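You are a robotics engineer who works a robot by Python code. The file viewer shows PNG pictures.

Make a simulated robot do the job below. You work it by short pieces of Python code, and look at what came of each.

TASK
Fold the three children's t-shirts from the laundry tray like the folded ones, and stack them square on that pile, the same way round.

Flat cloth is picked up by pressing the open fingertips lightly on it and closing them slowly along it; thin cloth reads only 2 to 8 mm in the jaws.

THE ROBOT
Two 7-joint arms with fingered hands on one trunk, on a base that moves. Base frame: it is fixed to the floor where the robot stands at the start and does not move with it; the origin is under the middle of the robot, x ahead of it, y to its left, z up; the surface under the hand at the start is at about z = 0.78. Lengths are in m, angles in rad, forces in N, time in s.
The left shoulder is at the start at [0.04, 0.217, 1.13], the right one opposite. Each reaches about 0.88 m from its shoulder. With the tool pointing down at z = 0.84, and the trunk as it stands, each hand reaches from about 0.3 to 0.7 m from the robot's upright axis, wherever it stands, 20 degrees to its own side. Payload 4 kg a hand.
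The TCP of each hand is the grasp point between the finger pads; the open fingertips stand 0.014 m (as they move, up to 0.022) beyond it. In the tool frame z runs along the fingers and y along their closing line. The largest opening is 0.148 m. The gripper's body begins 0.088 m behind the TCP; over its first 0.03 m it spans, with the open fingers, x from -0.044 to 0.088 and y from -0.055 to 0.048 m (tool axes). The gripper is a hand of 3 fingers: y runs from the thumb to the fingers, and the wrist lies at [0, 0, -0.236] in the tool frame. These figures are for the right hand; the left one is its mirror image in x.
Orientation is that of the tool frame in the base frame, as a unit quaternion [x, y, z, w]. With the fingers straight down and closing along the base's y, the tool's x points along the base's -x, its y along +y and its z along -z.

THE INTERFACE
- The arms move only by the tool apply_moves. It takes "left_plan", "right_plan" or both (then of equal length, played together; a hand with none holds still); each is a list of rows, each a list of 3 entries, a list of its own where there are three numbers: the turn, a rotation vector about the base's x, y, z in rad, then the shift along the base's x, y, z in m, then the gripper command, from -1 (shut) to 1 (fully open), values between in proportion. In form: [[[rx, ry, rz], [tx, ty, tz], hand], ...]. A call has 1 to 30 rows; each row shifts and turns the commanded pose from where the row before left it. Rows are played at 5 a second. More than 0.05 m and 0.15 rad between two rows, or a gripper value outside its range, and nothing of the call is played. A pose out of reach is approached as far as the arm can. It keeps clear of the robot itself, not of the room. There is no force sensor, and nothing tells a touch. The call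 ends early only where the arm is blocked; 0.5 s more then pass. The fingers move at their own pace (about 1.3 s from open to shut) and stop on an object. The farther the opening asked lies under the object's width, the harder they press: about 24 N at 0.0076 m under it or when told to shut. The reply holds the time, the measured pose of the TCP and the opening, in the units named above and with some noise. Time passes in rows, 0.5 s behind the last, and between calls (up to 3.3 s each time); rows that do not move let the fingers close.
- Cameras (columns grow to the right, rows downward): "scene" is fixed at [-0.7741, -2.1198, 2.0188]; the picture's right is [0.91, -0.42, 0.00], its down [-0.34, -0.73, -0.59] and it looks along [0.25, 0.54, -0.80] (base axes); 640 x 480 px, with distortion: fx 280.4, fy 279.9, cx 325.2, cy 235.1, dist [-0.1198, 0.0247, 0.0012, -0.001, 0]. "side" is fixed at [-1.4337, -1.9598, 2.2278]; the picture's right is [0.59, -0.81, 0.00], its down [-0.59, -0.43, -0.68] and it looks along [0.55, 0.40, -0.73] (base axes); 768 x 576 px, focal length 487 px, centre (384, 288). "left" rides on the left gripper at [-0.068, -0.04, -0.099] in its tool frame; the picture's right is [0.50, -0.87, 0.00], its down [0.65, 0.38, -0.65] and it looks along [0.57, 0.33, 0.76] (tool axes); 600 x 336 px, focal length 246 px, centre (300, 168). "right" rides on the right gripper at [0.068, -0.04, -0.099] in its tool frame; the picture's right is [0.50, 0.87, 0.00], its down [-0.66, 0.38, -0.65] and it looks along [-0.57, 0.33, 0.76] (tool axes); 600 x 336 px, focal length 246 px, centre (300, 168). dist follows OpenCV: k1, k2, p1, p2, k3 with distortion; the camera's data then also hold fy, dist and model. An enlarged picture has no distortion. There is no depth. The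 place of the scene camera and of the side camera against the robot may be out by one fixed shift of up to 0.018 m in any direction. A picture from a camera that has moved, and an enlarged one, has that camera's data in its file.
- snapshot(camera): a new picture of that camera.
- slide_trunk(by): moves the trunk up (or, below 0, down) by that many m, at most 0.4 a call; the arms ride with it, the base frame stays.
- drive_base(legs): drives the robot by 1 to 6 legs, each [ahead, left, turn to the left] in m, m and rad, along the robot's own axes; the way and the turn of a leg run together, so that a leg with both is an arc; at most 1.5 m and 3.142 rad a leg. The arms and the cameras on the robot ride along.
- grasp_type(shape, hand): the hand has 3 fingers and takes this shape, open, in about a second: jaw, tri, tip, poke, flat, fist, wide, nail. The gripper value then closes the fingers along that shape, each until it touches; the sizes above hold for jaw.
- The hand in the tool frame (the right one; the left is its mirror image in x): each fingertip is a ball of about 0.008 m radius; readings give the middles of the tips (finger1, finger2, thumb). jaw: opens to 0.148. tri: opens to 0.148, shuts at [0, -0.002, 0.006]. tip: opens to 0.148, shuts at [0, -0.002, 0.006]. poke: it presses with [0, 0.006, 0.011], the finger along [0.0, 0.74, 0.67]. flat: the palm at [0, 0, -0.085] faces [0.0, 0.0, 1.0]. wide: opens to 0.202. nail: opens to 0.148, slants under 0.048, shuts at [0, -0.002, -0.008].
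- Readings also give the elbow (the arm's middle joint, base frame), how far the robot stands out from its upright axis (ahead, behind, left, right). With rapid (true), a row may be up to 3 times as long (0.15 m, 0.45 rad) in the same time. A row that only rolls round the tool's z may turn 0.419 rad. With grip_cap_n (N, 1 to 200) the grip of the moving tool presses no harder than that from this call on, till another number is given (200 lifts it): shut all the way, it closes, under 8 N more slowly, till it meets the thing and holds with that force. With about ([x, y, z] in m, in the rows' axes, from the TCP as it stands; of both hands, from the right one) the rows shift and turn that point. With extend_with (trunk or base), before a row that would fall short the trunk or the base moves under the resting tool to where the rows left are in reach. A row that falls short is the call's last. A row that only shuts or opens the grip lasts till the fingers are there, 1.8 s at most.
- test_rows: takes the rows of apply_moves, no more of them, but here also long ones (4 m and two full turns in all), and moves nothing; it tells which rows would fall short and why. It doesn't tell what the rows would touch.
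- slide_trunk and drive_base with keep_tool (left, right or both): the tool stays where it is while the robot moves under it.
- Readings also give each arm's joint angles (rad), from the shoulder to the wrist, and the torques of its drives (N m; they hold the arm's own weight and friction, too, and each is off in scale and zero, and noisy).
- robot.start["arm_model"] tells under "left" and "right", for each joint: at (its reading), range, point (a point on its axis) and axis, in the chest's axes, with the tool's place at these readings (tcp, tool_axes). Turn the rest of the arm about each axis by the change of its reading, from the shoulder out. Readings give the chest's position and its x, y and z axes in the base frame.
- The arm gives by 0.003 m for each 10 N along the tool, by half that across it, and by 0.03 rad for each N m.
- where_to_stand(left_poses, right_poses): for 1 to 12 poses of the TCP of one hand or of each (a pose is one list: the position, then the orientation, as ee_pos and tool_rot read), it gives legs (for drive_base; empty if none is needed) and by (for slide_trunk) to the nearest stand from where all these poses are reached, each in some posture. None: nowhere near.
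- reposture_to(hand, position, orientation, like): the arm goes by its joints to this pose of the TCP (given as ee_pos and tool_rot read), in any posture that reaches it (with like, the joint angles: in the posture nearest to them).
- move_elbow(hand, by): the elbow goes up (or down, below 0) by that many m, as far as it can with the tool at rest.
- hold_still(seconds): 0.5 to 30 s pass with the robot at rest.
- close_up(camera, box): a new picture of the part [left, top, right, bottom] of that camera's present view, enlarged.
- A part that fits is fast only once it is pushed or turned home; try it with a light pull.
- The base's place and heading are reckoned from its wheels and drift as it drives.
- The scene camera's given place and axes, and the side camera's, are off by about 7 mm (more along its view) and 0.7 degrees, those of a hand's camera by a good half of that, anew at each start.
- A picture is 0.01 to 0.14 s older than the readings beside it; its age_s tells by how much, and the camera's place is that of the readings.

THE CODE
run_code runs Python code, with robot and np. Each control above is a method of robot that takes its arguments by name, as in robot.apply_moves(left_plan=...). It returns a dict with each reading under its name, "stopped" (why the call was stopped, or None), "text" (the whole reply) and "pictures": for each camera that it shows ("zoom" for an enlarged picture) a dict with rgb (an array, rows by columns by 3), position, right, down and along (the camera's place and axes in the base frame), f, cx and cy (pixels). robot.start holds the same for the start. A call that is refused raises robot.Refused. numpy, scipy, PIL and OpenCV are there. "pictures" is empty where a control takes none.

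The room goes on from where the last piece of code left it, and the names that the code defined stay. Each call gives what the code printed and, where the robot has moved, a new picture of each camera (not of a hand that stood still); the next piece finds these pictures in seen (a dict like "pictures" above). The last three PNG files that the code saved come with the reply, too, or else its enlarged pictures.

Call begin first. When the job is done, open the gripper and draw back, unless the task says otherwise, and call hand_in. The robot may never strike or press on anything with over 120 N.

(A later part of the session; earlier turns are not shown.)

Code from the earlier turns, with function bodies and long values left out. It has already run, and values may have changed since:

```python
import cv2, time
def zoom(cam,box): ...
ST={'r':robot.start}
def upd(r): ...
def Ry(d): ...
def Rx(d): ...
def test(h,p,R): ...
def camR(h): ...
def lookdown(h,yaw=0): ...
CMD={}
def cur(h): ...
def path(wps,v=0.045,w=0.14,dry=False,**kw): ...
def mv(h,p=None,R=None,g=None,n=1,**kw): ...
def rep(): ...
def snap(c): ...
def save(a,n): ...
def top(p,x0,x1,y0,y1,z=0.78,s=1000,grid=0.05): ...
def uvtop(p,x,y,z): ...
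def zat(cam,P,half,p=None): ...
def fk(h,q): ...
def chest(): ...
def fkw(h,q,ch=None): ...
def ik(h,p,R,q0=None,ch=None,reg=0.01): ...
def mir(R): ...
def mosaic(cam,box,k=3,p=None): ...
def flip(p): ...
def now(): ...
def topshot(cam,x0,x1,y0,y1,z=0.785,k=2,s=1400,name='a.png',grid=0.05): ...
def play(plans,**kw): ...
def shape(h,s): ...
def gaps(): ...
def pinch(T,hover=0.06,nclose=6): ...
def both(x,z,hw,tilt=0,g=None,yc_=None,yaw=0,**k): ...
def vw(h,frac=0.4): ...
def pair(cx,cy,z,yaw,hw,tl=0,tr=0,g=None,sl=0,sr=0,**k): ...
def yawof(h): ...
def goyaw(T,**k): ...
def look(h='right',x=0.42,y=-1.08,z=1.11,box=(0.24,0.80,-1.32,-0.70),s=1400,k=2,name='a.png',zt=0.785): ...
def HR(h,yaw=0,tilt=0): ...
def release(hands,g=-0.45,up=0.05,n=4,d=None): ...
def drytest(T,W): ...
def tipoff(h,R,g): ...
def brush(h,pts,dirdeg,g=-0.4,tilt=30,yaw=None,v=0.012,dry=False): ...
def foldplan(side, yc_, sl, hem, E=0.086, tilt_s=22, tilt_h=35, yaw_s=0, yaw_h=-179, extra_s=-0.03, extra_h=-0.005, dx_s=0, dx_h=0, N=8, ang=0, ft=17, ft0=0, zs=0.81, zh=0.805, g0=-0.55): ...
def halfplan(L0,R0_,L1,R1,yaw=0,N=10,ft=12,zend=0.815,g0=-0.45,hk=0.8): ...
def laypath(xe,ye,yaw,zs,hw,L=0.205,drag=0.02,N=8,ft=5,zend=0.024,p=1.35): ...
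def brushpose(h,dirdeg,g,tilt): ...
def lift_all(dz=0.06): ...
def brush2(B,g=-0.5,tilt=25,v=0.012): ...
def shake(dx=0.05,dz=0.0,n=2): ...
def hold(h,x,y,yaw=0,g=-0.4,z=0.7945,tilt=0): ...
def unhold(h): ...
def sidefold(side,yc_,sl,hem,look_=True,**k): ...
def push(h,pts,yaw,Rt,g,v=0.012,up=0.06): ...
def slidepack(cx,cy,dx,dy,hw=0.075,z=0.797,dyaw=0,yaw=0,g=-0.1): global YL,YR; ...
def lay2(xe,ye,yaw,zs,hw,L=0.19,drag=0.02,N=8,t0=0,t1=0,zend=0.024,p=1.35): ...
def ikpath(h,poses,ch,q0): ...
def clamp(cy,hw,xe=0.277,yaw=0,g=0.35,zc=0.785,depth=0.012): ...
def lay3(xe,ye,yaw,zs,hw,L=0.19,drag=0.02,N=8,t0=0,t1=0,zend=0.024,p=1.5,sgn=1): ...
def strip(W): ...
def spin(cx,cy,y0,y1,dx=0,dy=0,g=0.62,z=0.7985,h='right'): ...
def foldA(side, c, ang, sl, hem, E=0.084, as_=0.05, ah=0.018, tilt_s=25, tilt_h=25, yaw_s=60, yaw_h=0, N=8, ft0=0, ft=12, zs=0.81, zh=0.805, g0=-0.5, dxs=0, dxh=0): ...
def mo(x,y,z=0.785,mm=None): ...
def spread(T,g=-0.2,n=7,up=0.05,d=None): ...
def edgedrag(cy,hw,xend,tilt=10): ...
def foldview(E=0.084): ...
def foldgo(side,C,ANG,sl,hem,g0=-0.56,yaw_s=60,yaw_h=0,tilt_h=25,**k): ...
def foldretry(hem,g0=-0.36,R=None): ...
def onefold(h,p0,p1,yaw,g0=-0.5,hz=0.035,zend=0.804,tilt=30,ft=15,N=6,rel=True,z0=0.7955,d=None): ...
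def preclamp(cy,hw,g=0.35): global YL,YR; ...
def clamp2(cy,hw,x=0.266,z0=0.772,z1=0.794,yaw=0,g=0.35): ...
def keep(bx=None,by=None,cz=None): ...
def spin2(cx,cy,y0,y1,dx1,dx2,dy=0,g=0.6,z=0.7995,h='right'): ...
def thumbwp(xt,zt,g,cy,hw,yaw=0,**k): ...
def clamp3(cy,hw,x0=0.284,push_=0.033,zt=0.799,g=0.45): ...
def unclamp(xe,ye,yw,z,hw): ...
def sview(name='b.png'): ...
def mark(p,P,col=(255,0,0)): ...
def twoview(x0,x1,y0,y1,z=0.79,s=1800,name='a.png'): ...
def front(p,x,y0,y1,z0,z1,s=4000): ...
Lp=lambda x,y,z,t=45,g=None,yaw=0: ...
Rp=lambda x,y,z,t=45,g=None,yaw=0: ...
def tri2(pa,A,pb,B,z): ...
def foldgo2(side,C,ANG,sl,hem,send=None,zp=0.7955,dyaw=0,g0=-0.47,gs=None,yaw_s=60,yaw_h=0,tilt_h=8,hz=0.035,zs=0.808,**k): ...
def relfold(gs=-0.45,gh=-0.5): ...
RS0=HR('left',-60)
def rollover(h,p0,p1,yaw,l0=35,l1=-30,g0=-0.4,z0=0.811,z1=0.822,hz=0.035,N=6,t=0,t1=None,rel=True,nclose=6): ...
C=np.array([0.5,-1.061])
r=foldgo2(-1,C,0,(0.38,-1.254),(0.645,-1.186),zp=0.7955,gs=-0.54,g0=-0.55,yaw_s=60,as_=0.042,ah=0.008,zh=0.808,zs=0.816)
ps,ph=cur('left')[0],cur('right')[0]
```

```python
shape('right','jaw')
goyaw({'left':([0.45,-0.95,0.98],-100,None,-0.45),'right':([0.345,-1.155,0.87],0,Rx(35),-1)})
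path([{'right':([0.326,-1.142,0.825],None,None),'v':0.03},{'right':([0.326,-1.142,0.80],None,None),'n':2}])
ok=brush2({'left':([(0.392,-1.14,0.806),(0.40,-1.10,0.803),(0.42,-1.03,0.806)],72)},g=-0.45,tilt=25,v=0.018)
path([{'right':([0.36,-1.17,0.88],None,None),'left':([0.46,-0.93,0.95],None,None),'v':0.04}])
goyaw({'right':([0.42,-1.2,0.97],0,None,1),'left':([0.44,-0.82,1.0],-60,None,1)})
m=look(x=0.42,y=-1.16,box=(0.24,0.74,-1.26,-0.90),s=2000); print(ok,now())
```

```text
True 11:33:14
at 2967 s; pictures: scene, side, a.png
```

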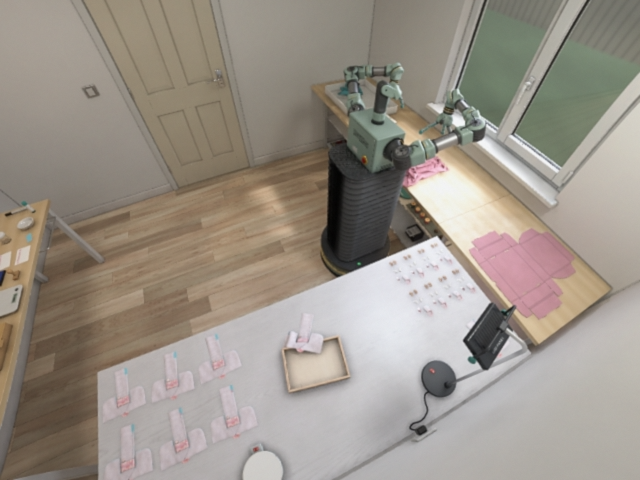

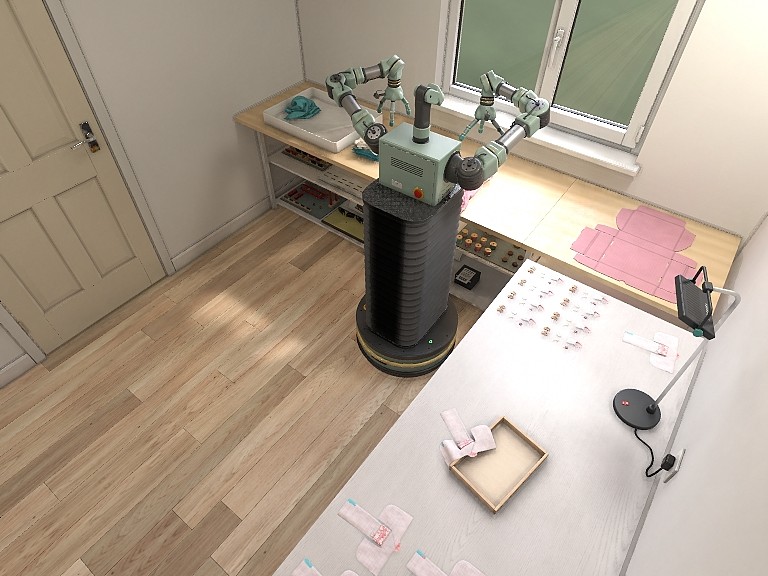

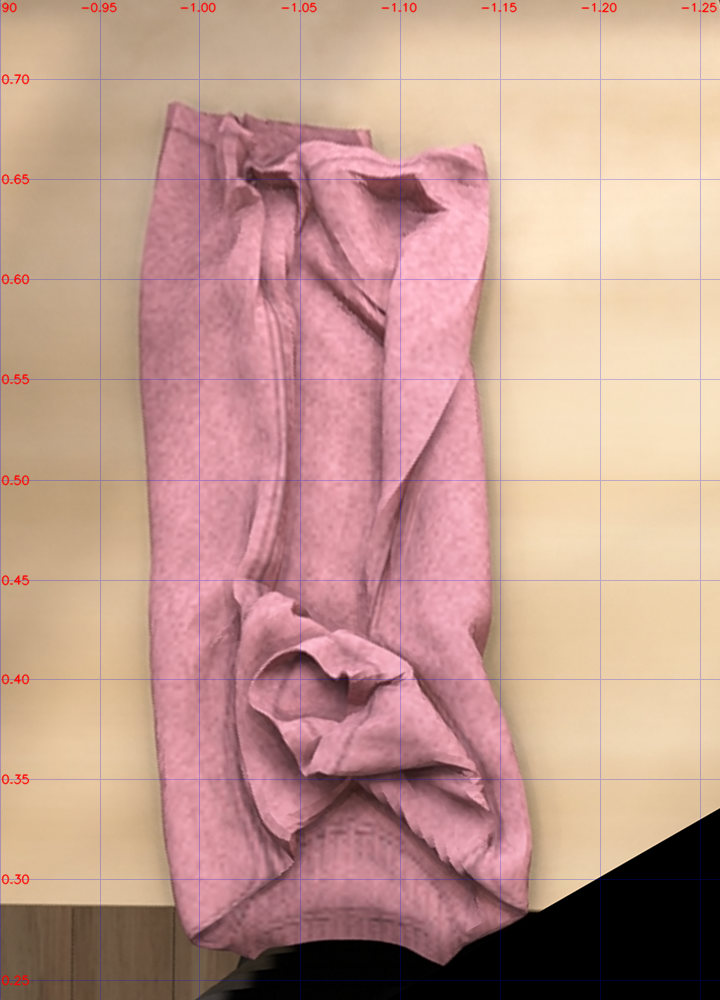

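```python
shape('right','jaw'); YL=YR=0
goyaw({'left':([0.44,-0.94,0.96],0,None,-0.55),'right':([0.44,-1.20,0.96],0,None,-0.55)})
bx,by,bh=ST['r']['robot x, y, heading']
upd(robot.drive_base(legs=[[-0.10-bx,-1.07-by,-bh]])); CMD.clear()
cx,cy=0.365,-1.069
W=[pair(cx,cy,0.84,2,0.066,g=-0.55,v=0.04),pair(cx,cy,0.7985,2,0.066,v=0.02),pair(cx-0.024,cy+0.003,0.7985,-2,0.066,v=0.012),pair(cx-0.024,cy+0.003,0.87,-2,0.066,v=0.035),pair(0.37,cy,1.0,0,0.11)]
path(W)
cy=-1.072
print(preclamp(cy,0.066))
print(ST['r']['robot x, y, heading'],ST['r']['left_ee_pos'],ST['r']['right_ee_pos'])
a=snap('right'); b=snap('left')
P=[[0.283,cy+d,0.781] for d in (-0.088,-0.062,0,0.062,0.088)]
save(cv2.resize(np.vstack([mark(a,P),mark(b,P)]),None,fx=1.6,fy=1.6),'a.png'); print(now())
```

```text
True
[-0.3308, -1.076, 0.003] [0.1696, -1.0038, 0.7895] [0.17, -1.1387, 0.7893]
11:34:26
at 2988 s; pictures: scene, right, left, side, a.png
```

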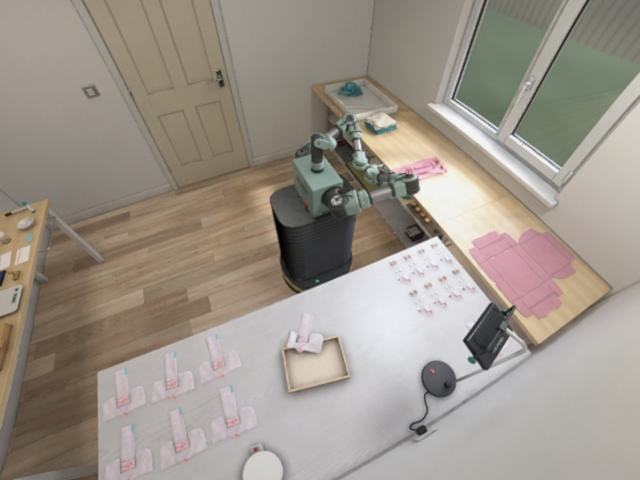

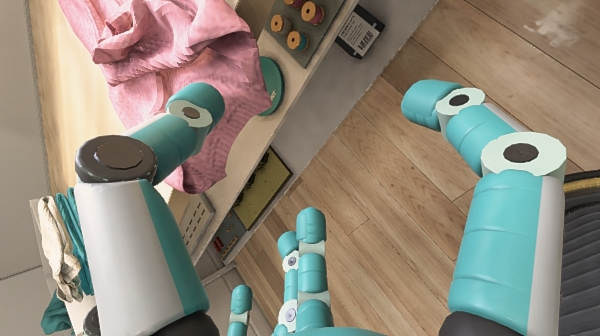

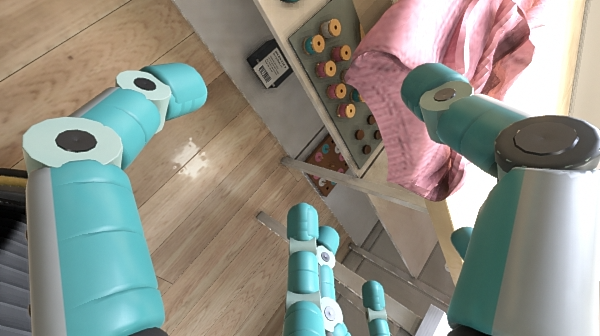

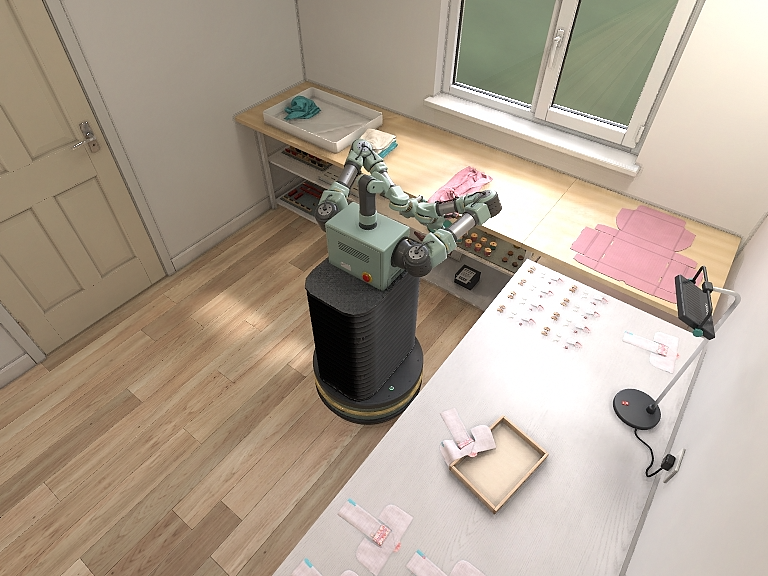

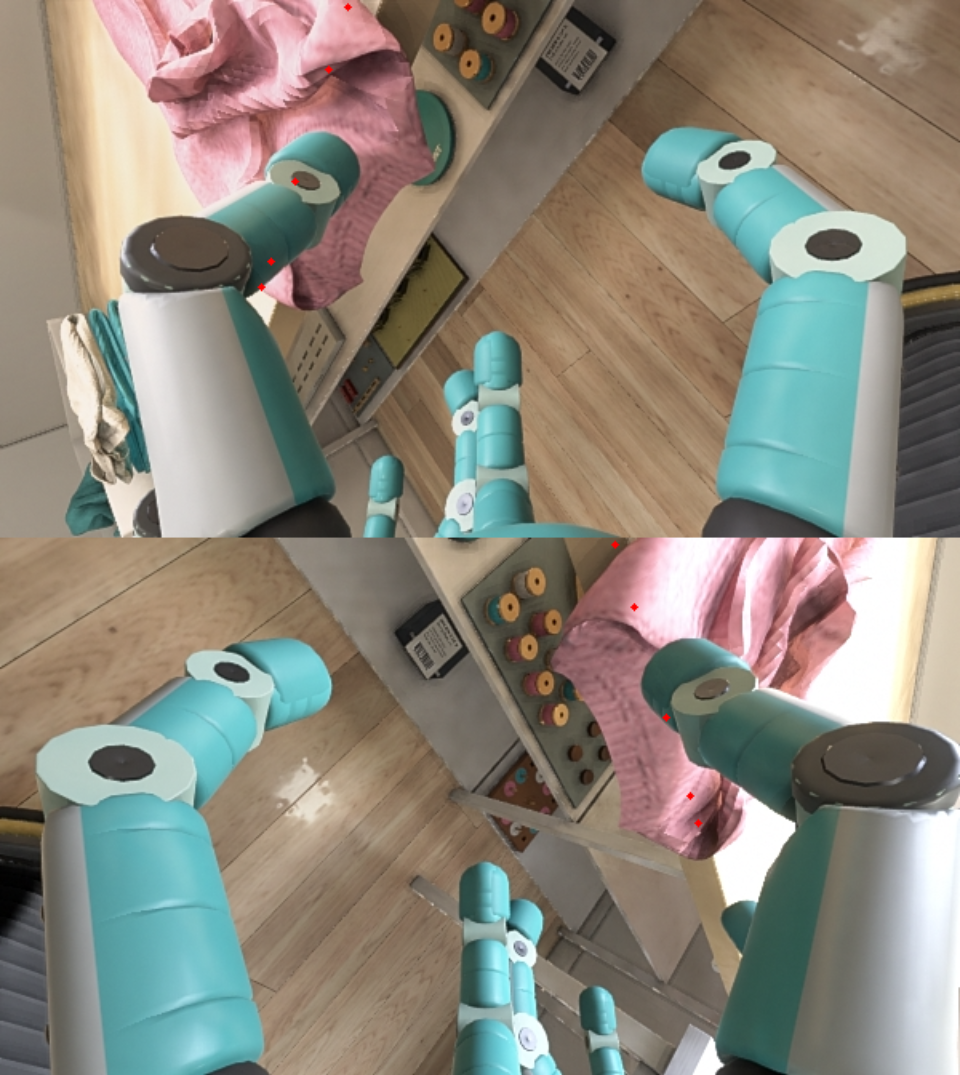

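```python
hw=0.066
a=clamp3(cy,hw,x0=0.284,push_=0.03,zt=0.7975)
b=np.vstack([snap('right')['rgb'],snap('left')['rgb']]); save(np.hstack([a,b]),'b.png')
if min(gaps())>0.005:
    path([pair(0.245,cy,0.803,0,hw,45,45,v=0.02),pair(0.168,cy,0.815,0,hw,42,42,v=0.03),pair(0.19,cy,0.857,0,hw,33,33,v=0.035),pair(0.235,cy,0.895,0,hw,22,22,v=0.035),pair(0.29,cy,0.905,0,hw,14,14,v=0.035)]); print(gaps())
    keep(bx=-0.15,by=cy,cz=1.13)
    path([pair(0.35,cy,0.905,0,hw,5,5,v=0.035),pair(0.41,cy,0.895,0,hw,0,0,v=0.035)]); print(gaps())
    a,b=twoview(0.26,0.66,cy-0.16,cy+0.16)
print(now())
```

```text
clamp (0.0127, 0.0121) [0.2668, -1.006, 0.7931] [0.2664, -1.1375, 0.7955]
(0.0126, 0.0115)
[-0.148, -1.0723, 0.001] 1.1305 [0.2904, -1.0056, 0.9058] [0.2907, -1.1384, 0.905]
(0.0126, 0.0114)
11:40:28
at 3005 s; pictures: scene, right, left, side, b.png, a.png
```

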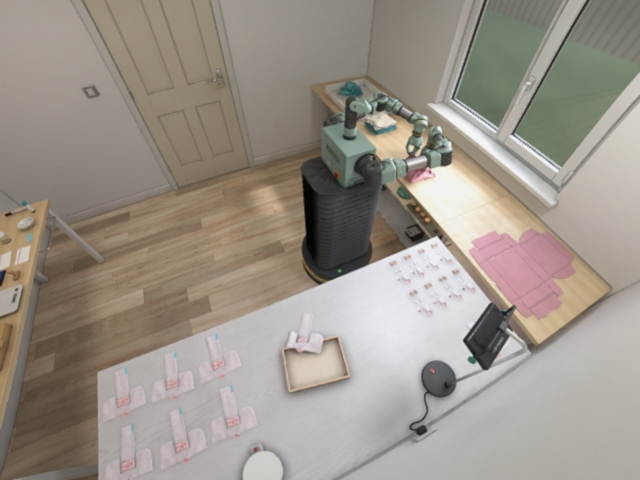

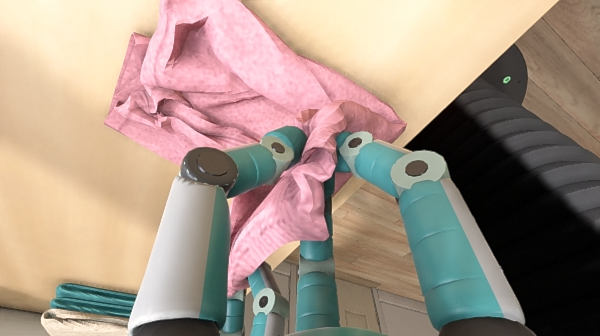

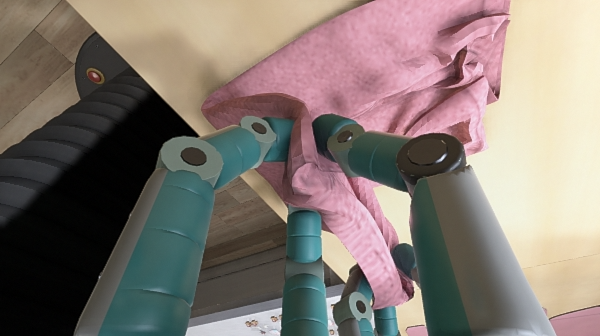

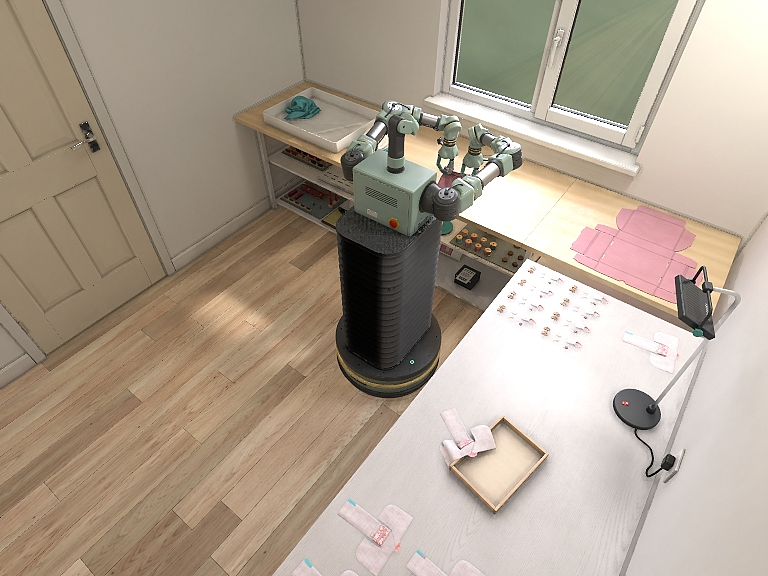

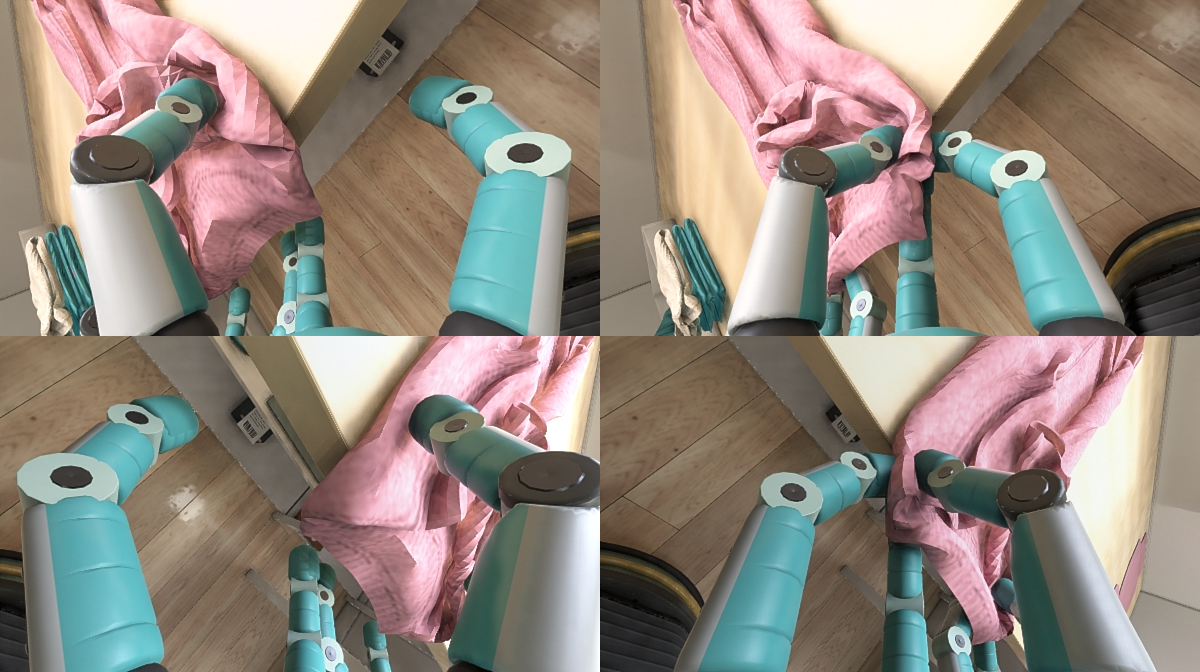

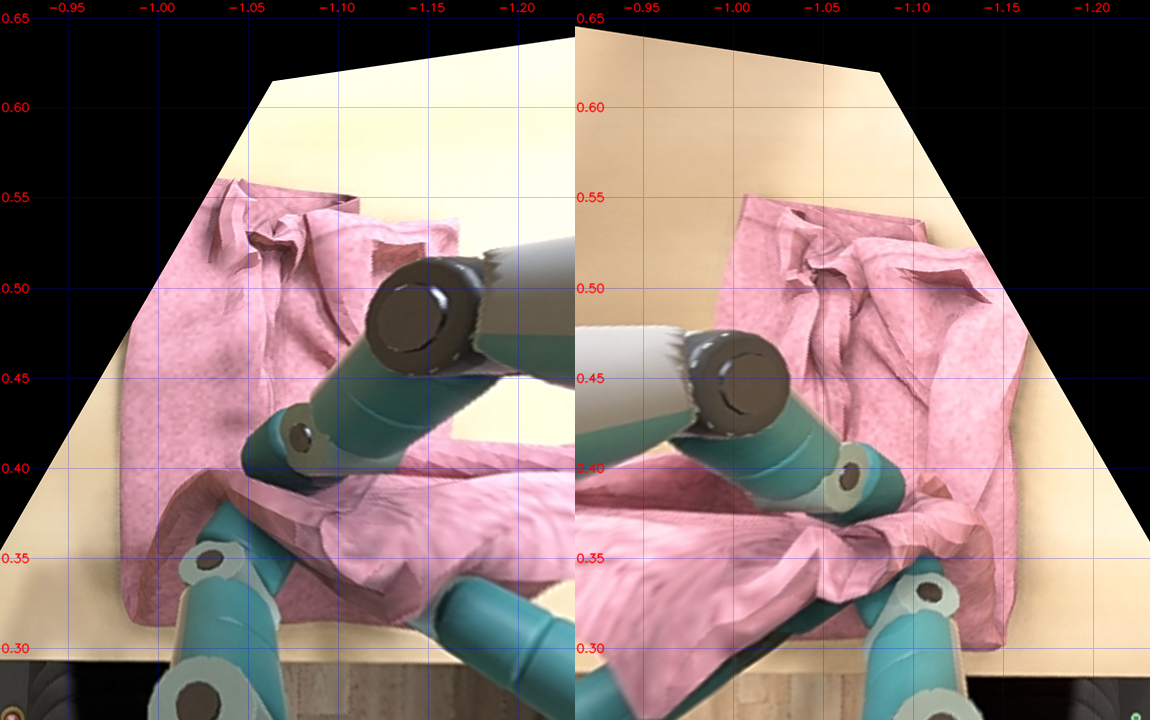

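```python
cy=-1.078
path([pair(0.435,cy,0.888,-3,hw,0,0,v=0.03)])
upd(robot.drive_base(legs=[[0.06,0,0]])); CMD.clear()
keep(bx=0.0)
path([pair(0.51,cy-0.002,0.862,-5,hw,-14,-14,v=0.025),pair(0.517,cy-0.002,0.828,-6,hw,-24,-24,v=0.02)]); print(gaps())
a,b=twoview(0.28,0.64,cy-0.16,cy+0.16)
save(zoom('scene',[388,140,458,192]),'b.png'); print(now())
```

```text
[-0.0035, -1.0715, 0.008] 1.1299 [0.4983, -1.0118, 0.8888] [0.4922, -1.1432, 0.8902]
(0.0126, 0.0112)
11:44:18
at 3016 s; pictures: scene, right, left, side, a.png, b.png
```

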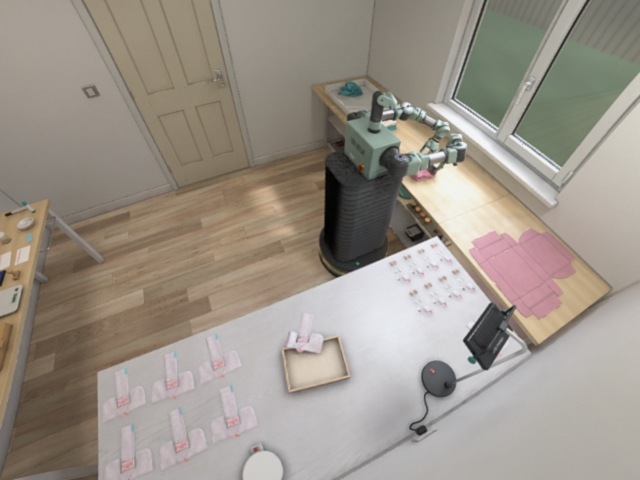

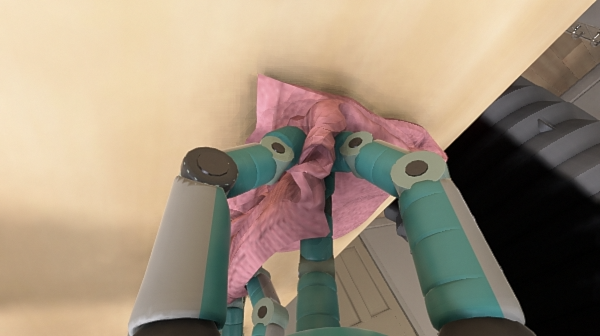

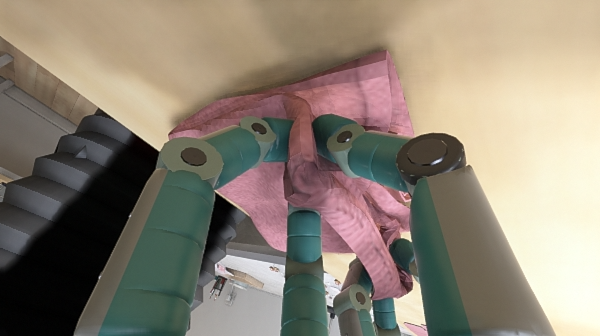

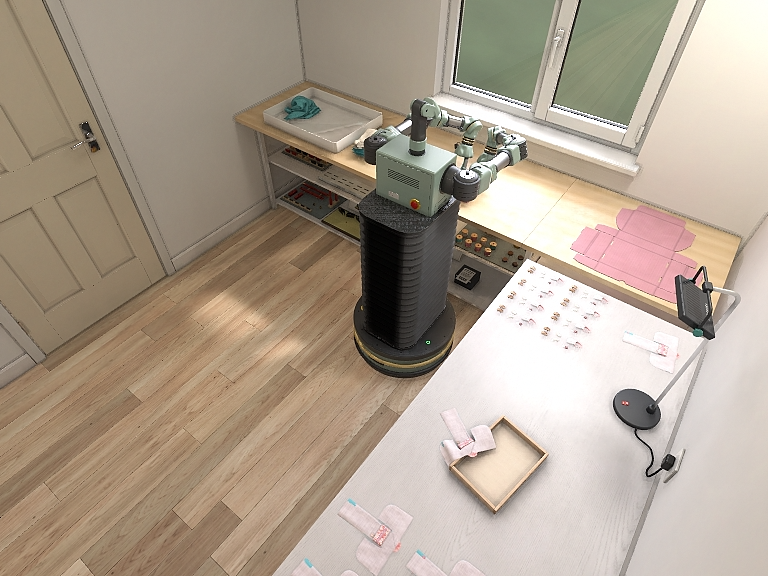

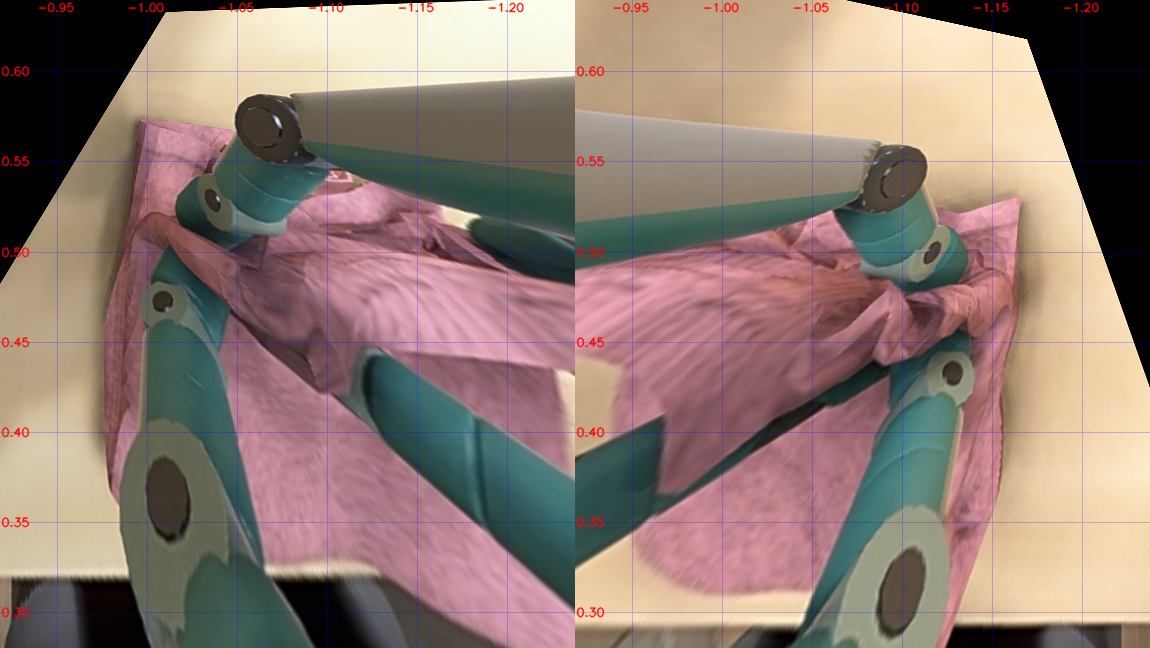

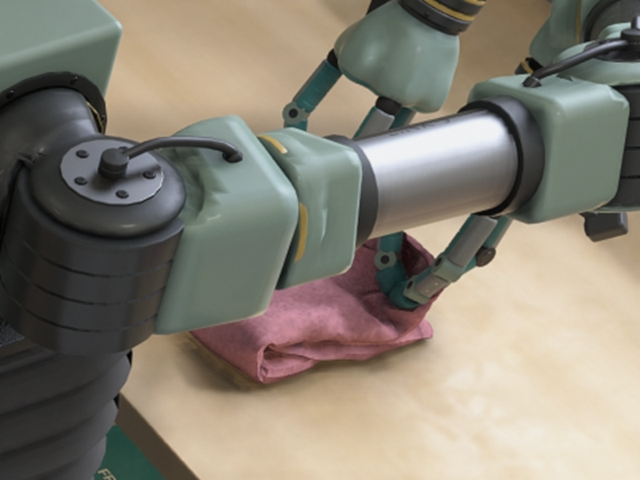

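```python
c2=cy-0.002
W=[pair(0.517,c2,0.824,-6,hw,-22,-22,g=-0.1,n=5),pair(0.54,c2,0.836,-6,hw,-16,-16,g=0.0,v=0.014),pair(0.562,c2,0.856,-6,hw,-8,-8,v=0.018),pair(0.57,c2,0.90,-6,hw+0.005,0,0,v=0.03)]
t=path(W,dry=True); print(t[:200])
if 'short' not in t:
    path(W); save(zoom('scene',[388,140,458,192]),'b.png'); print(now())
```

```text
every row is in reach
left fingertips at the last pose, as now bent (base frame): [[0.575, -1.002, 0.897], [0.573, -1.016, 0.896], [0.588, -1.009, 0.894]]
right fingertips at the last pose, as now ben
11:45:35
at 3021 s; pictures: scene, right, left, side, b.png
```

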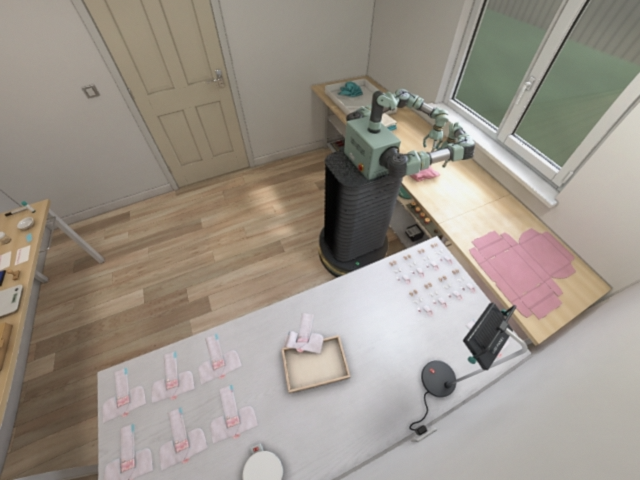

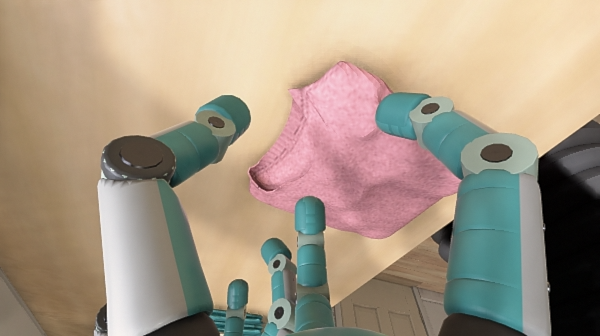

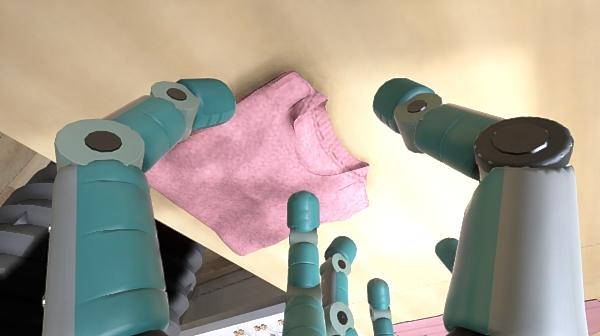

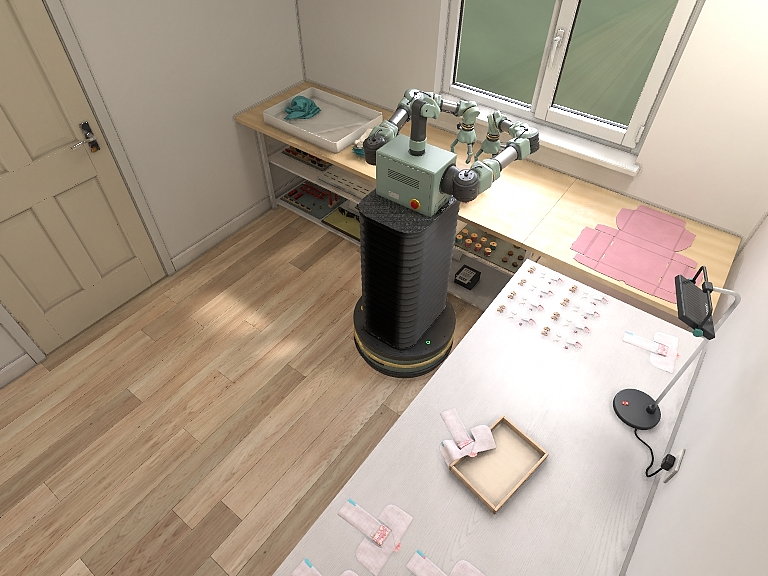

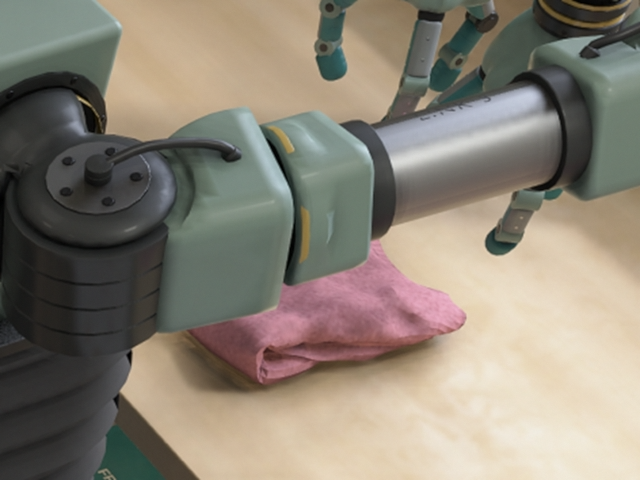

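```python
path([{'left':([0.56,-0.95,1.0],None,None),'right':([0.56,-1.20,1.0],None,None)}])
bx,by,bh=ST['r']['robot x, y, heading']
upd(robot.drive_base(legs=[[-0.07-bx,0,-bh]])); CMD.clear()
upd(robot.slide_trunk(by=float(1.18-ST['r']['chest position'][2]))); CMD.clear()
m=look(x=0.40,y=-1.15,box=(0.26,0.66,-1.25,-0.90),s=2400,zt=0.805); save(zoom('scene',[404,152,446,184]),'b.png'); print(now())
```

```text
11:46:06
at 3030 s; pictures: scene, right, left, side, a.png, b.png
```

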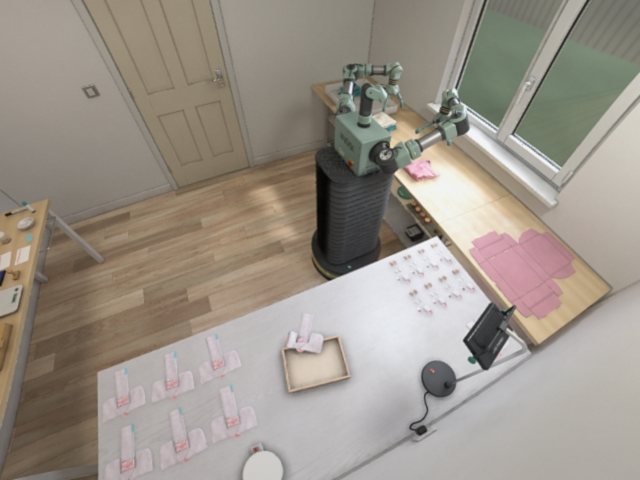

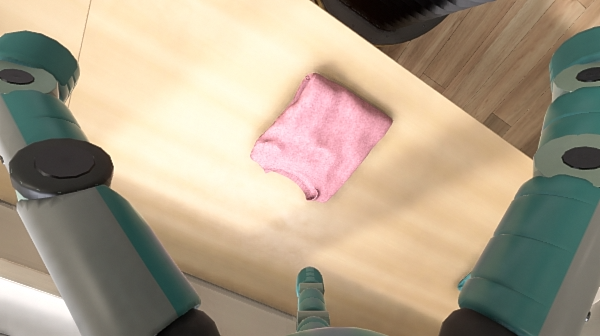

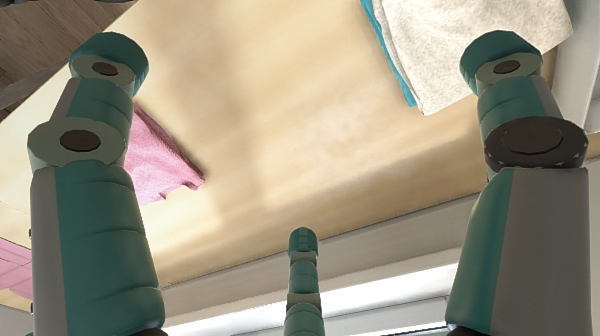

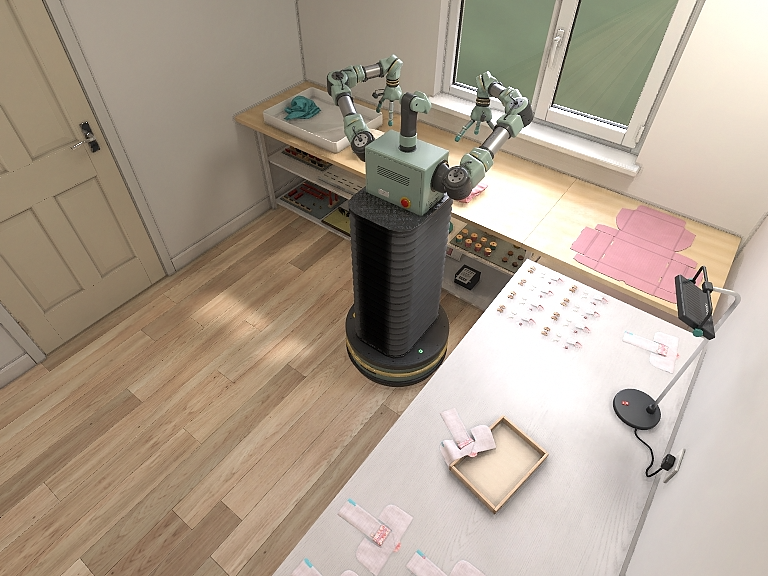

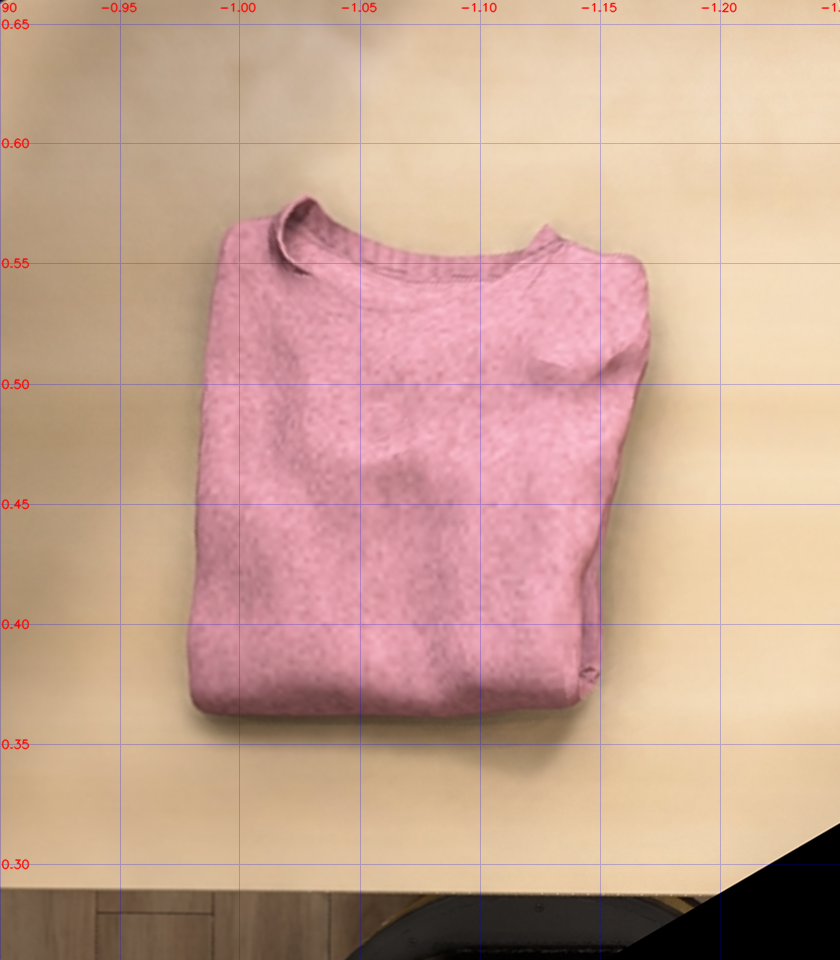

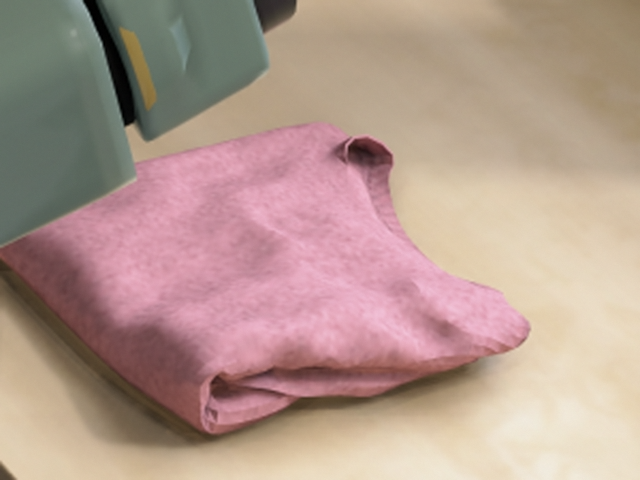

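```python
print(spin2(0.464,-1.074,30,214,-0.06,-0.055,z=0.80))
goyaw({'right':([0.40,-1.12,1.0],100,None,0.6)})
m=look(x=0.36,y=-1.15,box=(0.20,0.56,-1.25,-0.90),s=2400,zt=0.805); print(now())
```

```text
[0.4646, -1.0745, 0.8022]
True
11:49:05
at 3051 s; pictures: scene, right, side, a.png
```

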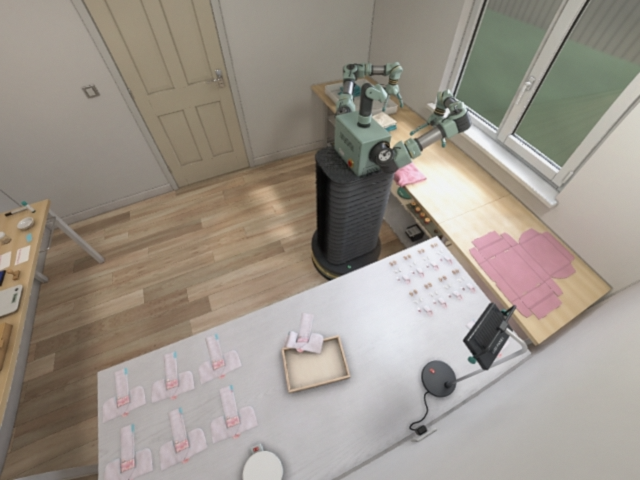

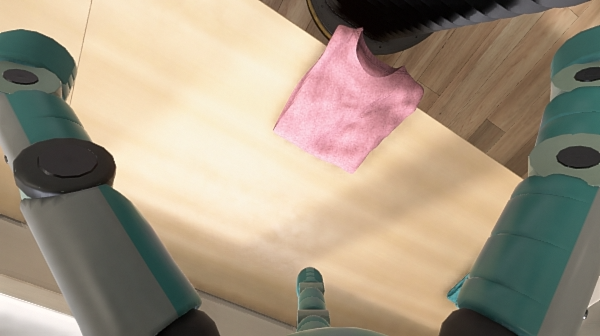

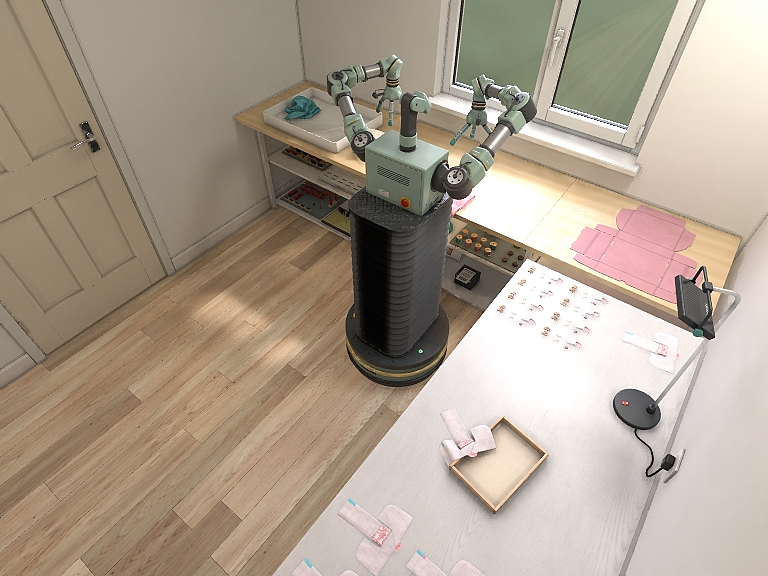

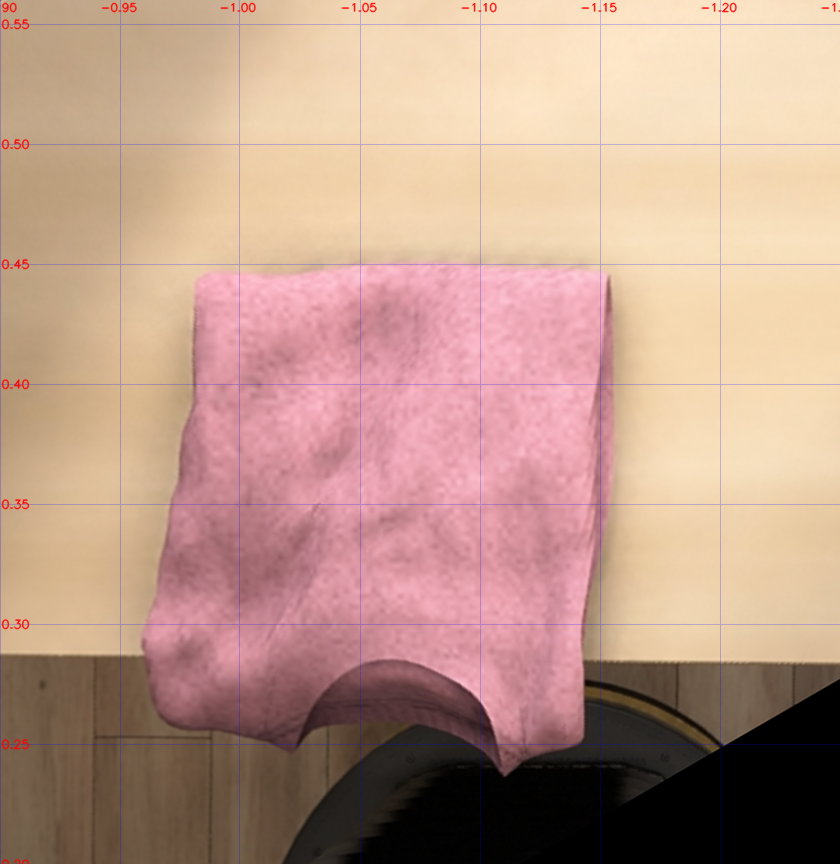

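```python
shape('right','jaw'); cy=-1.056; hw=0.064
goyaw({'right':([0.40,-1.19,1.06],0,None,0.35)})
print(preclamp(cy,0.066))
a=clamp3(cy,hw,x0=0.304,push_=0.013,zt=0.797)
a1,b1=twoview(0.20,0.50,cy-0.15,cy+0.15,z=0.81,name=None or 'c.png')
path([pair(0.26,cy,0.812,0,hw,45,45,v=0.02),pair(0.268,cy,0.85,0,hw,42,42,v=0.025)]); print(gaps())
b=np.vstack([snap('right')['rgb'],snap('left')['rgb']]); save(np.hstack([a,b]),'a.png')
save(zoom('side',[410,160,490,230]),'b.png'); print(now())
```

```text
True
clamp (0.0213, 0.0199) [0.267, -0.9923, 0.7944] [0.266, -1.1196, 0.7945]
(0.0194, 0.0187)
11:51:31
at 3070 s; pictures: scene, right, left, side, c.png, a.png, b.png
```

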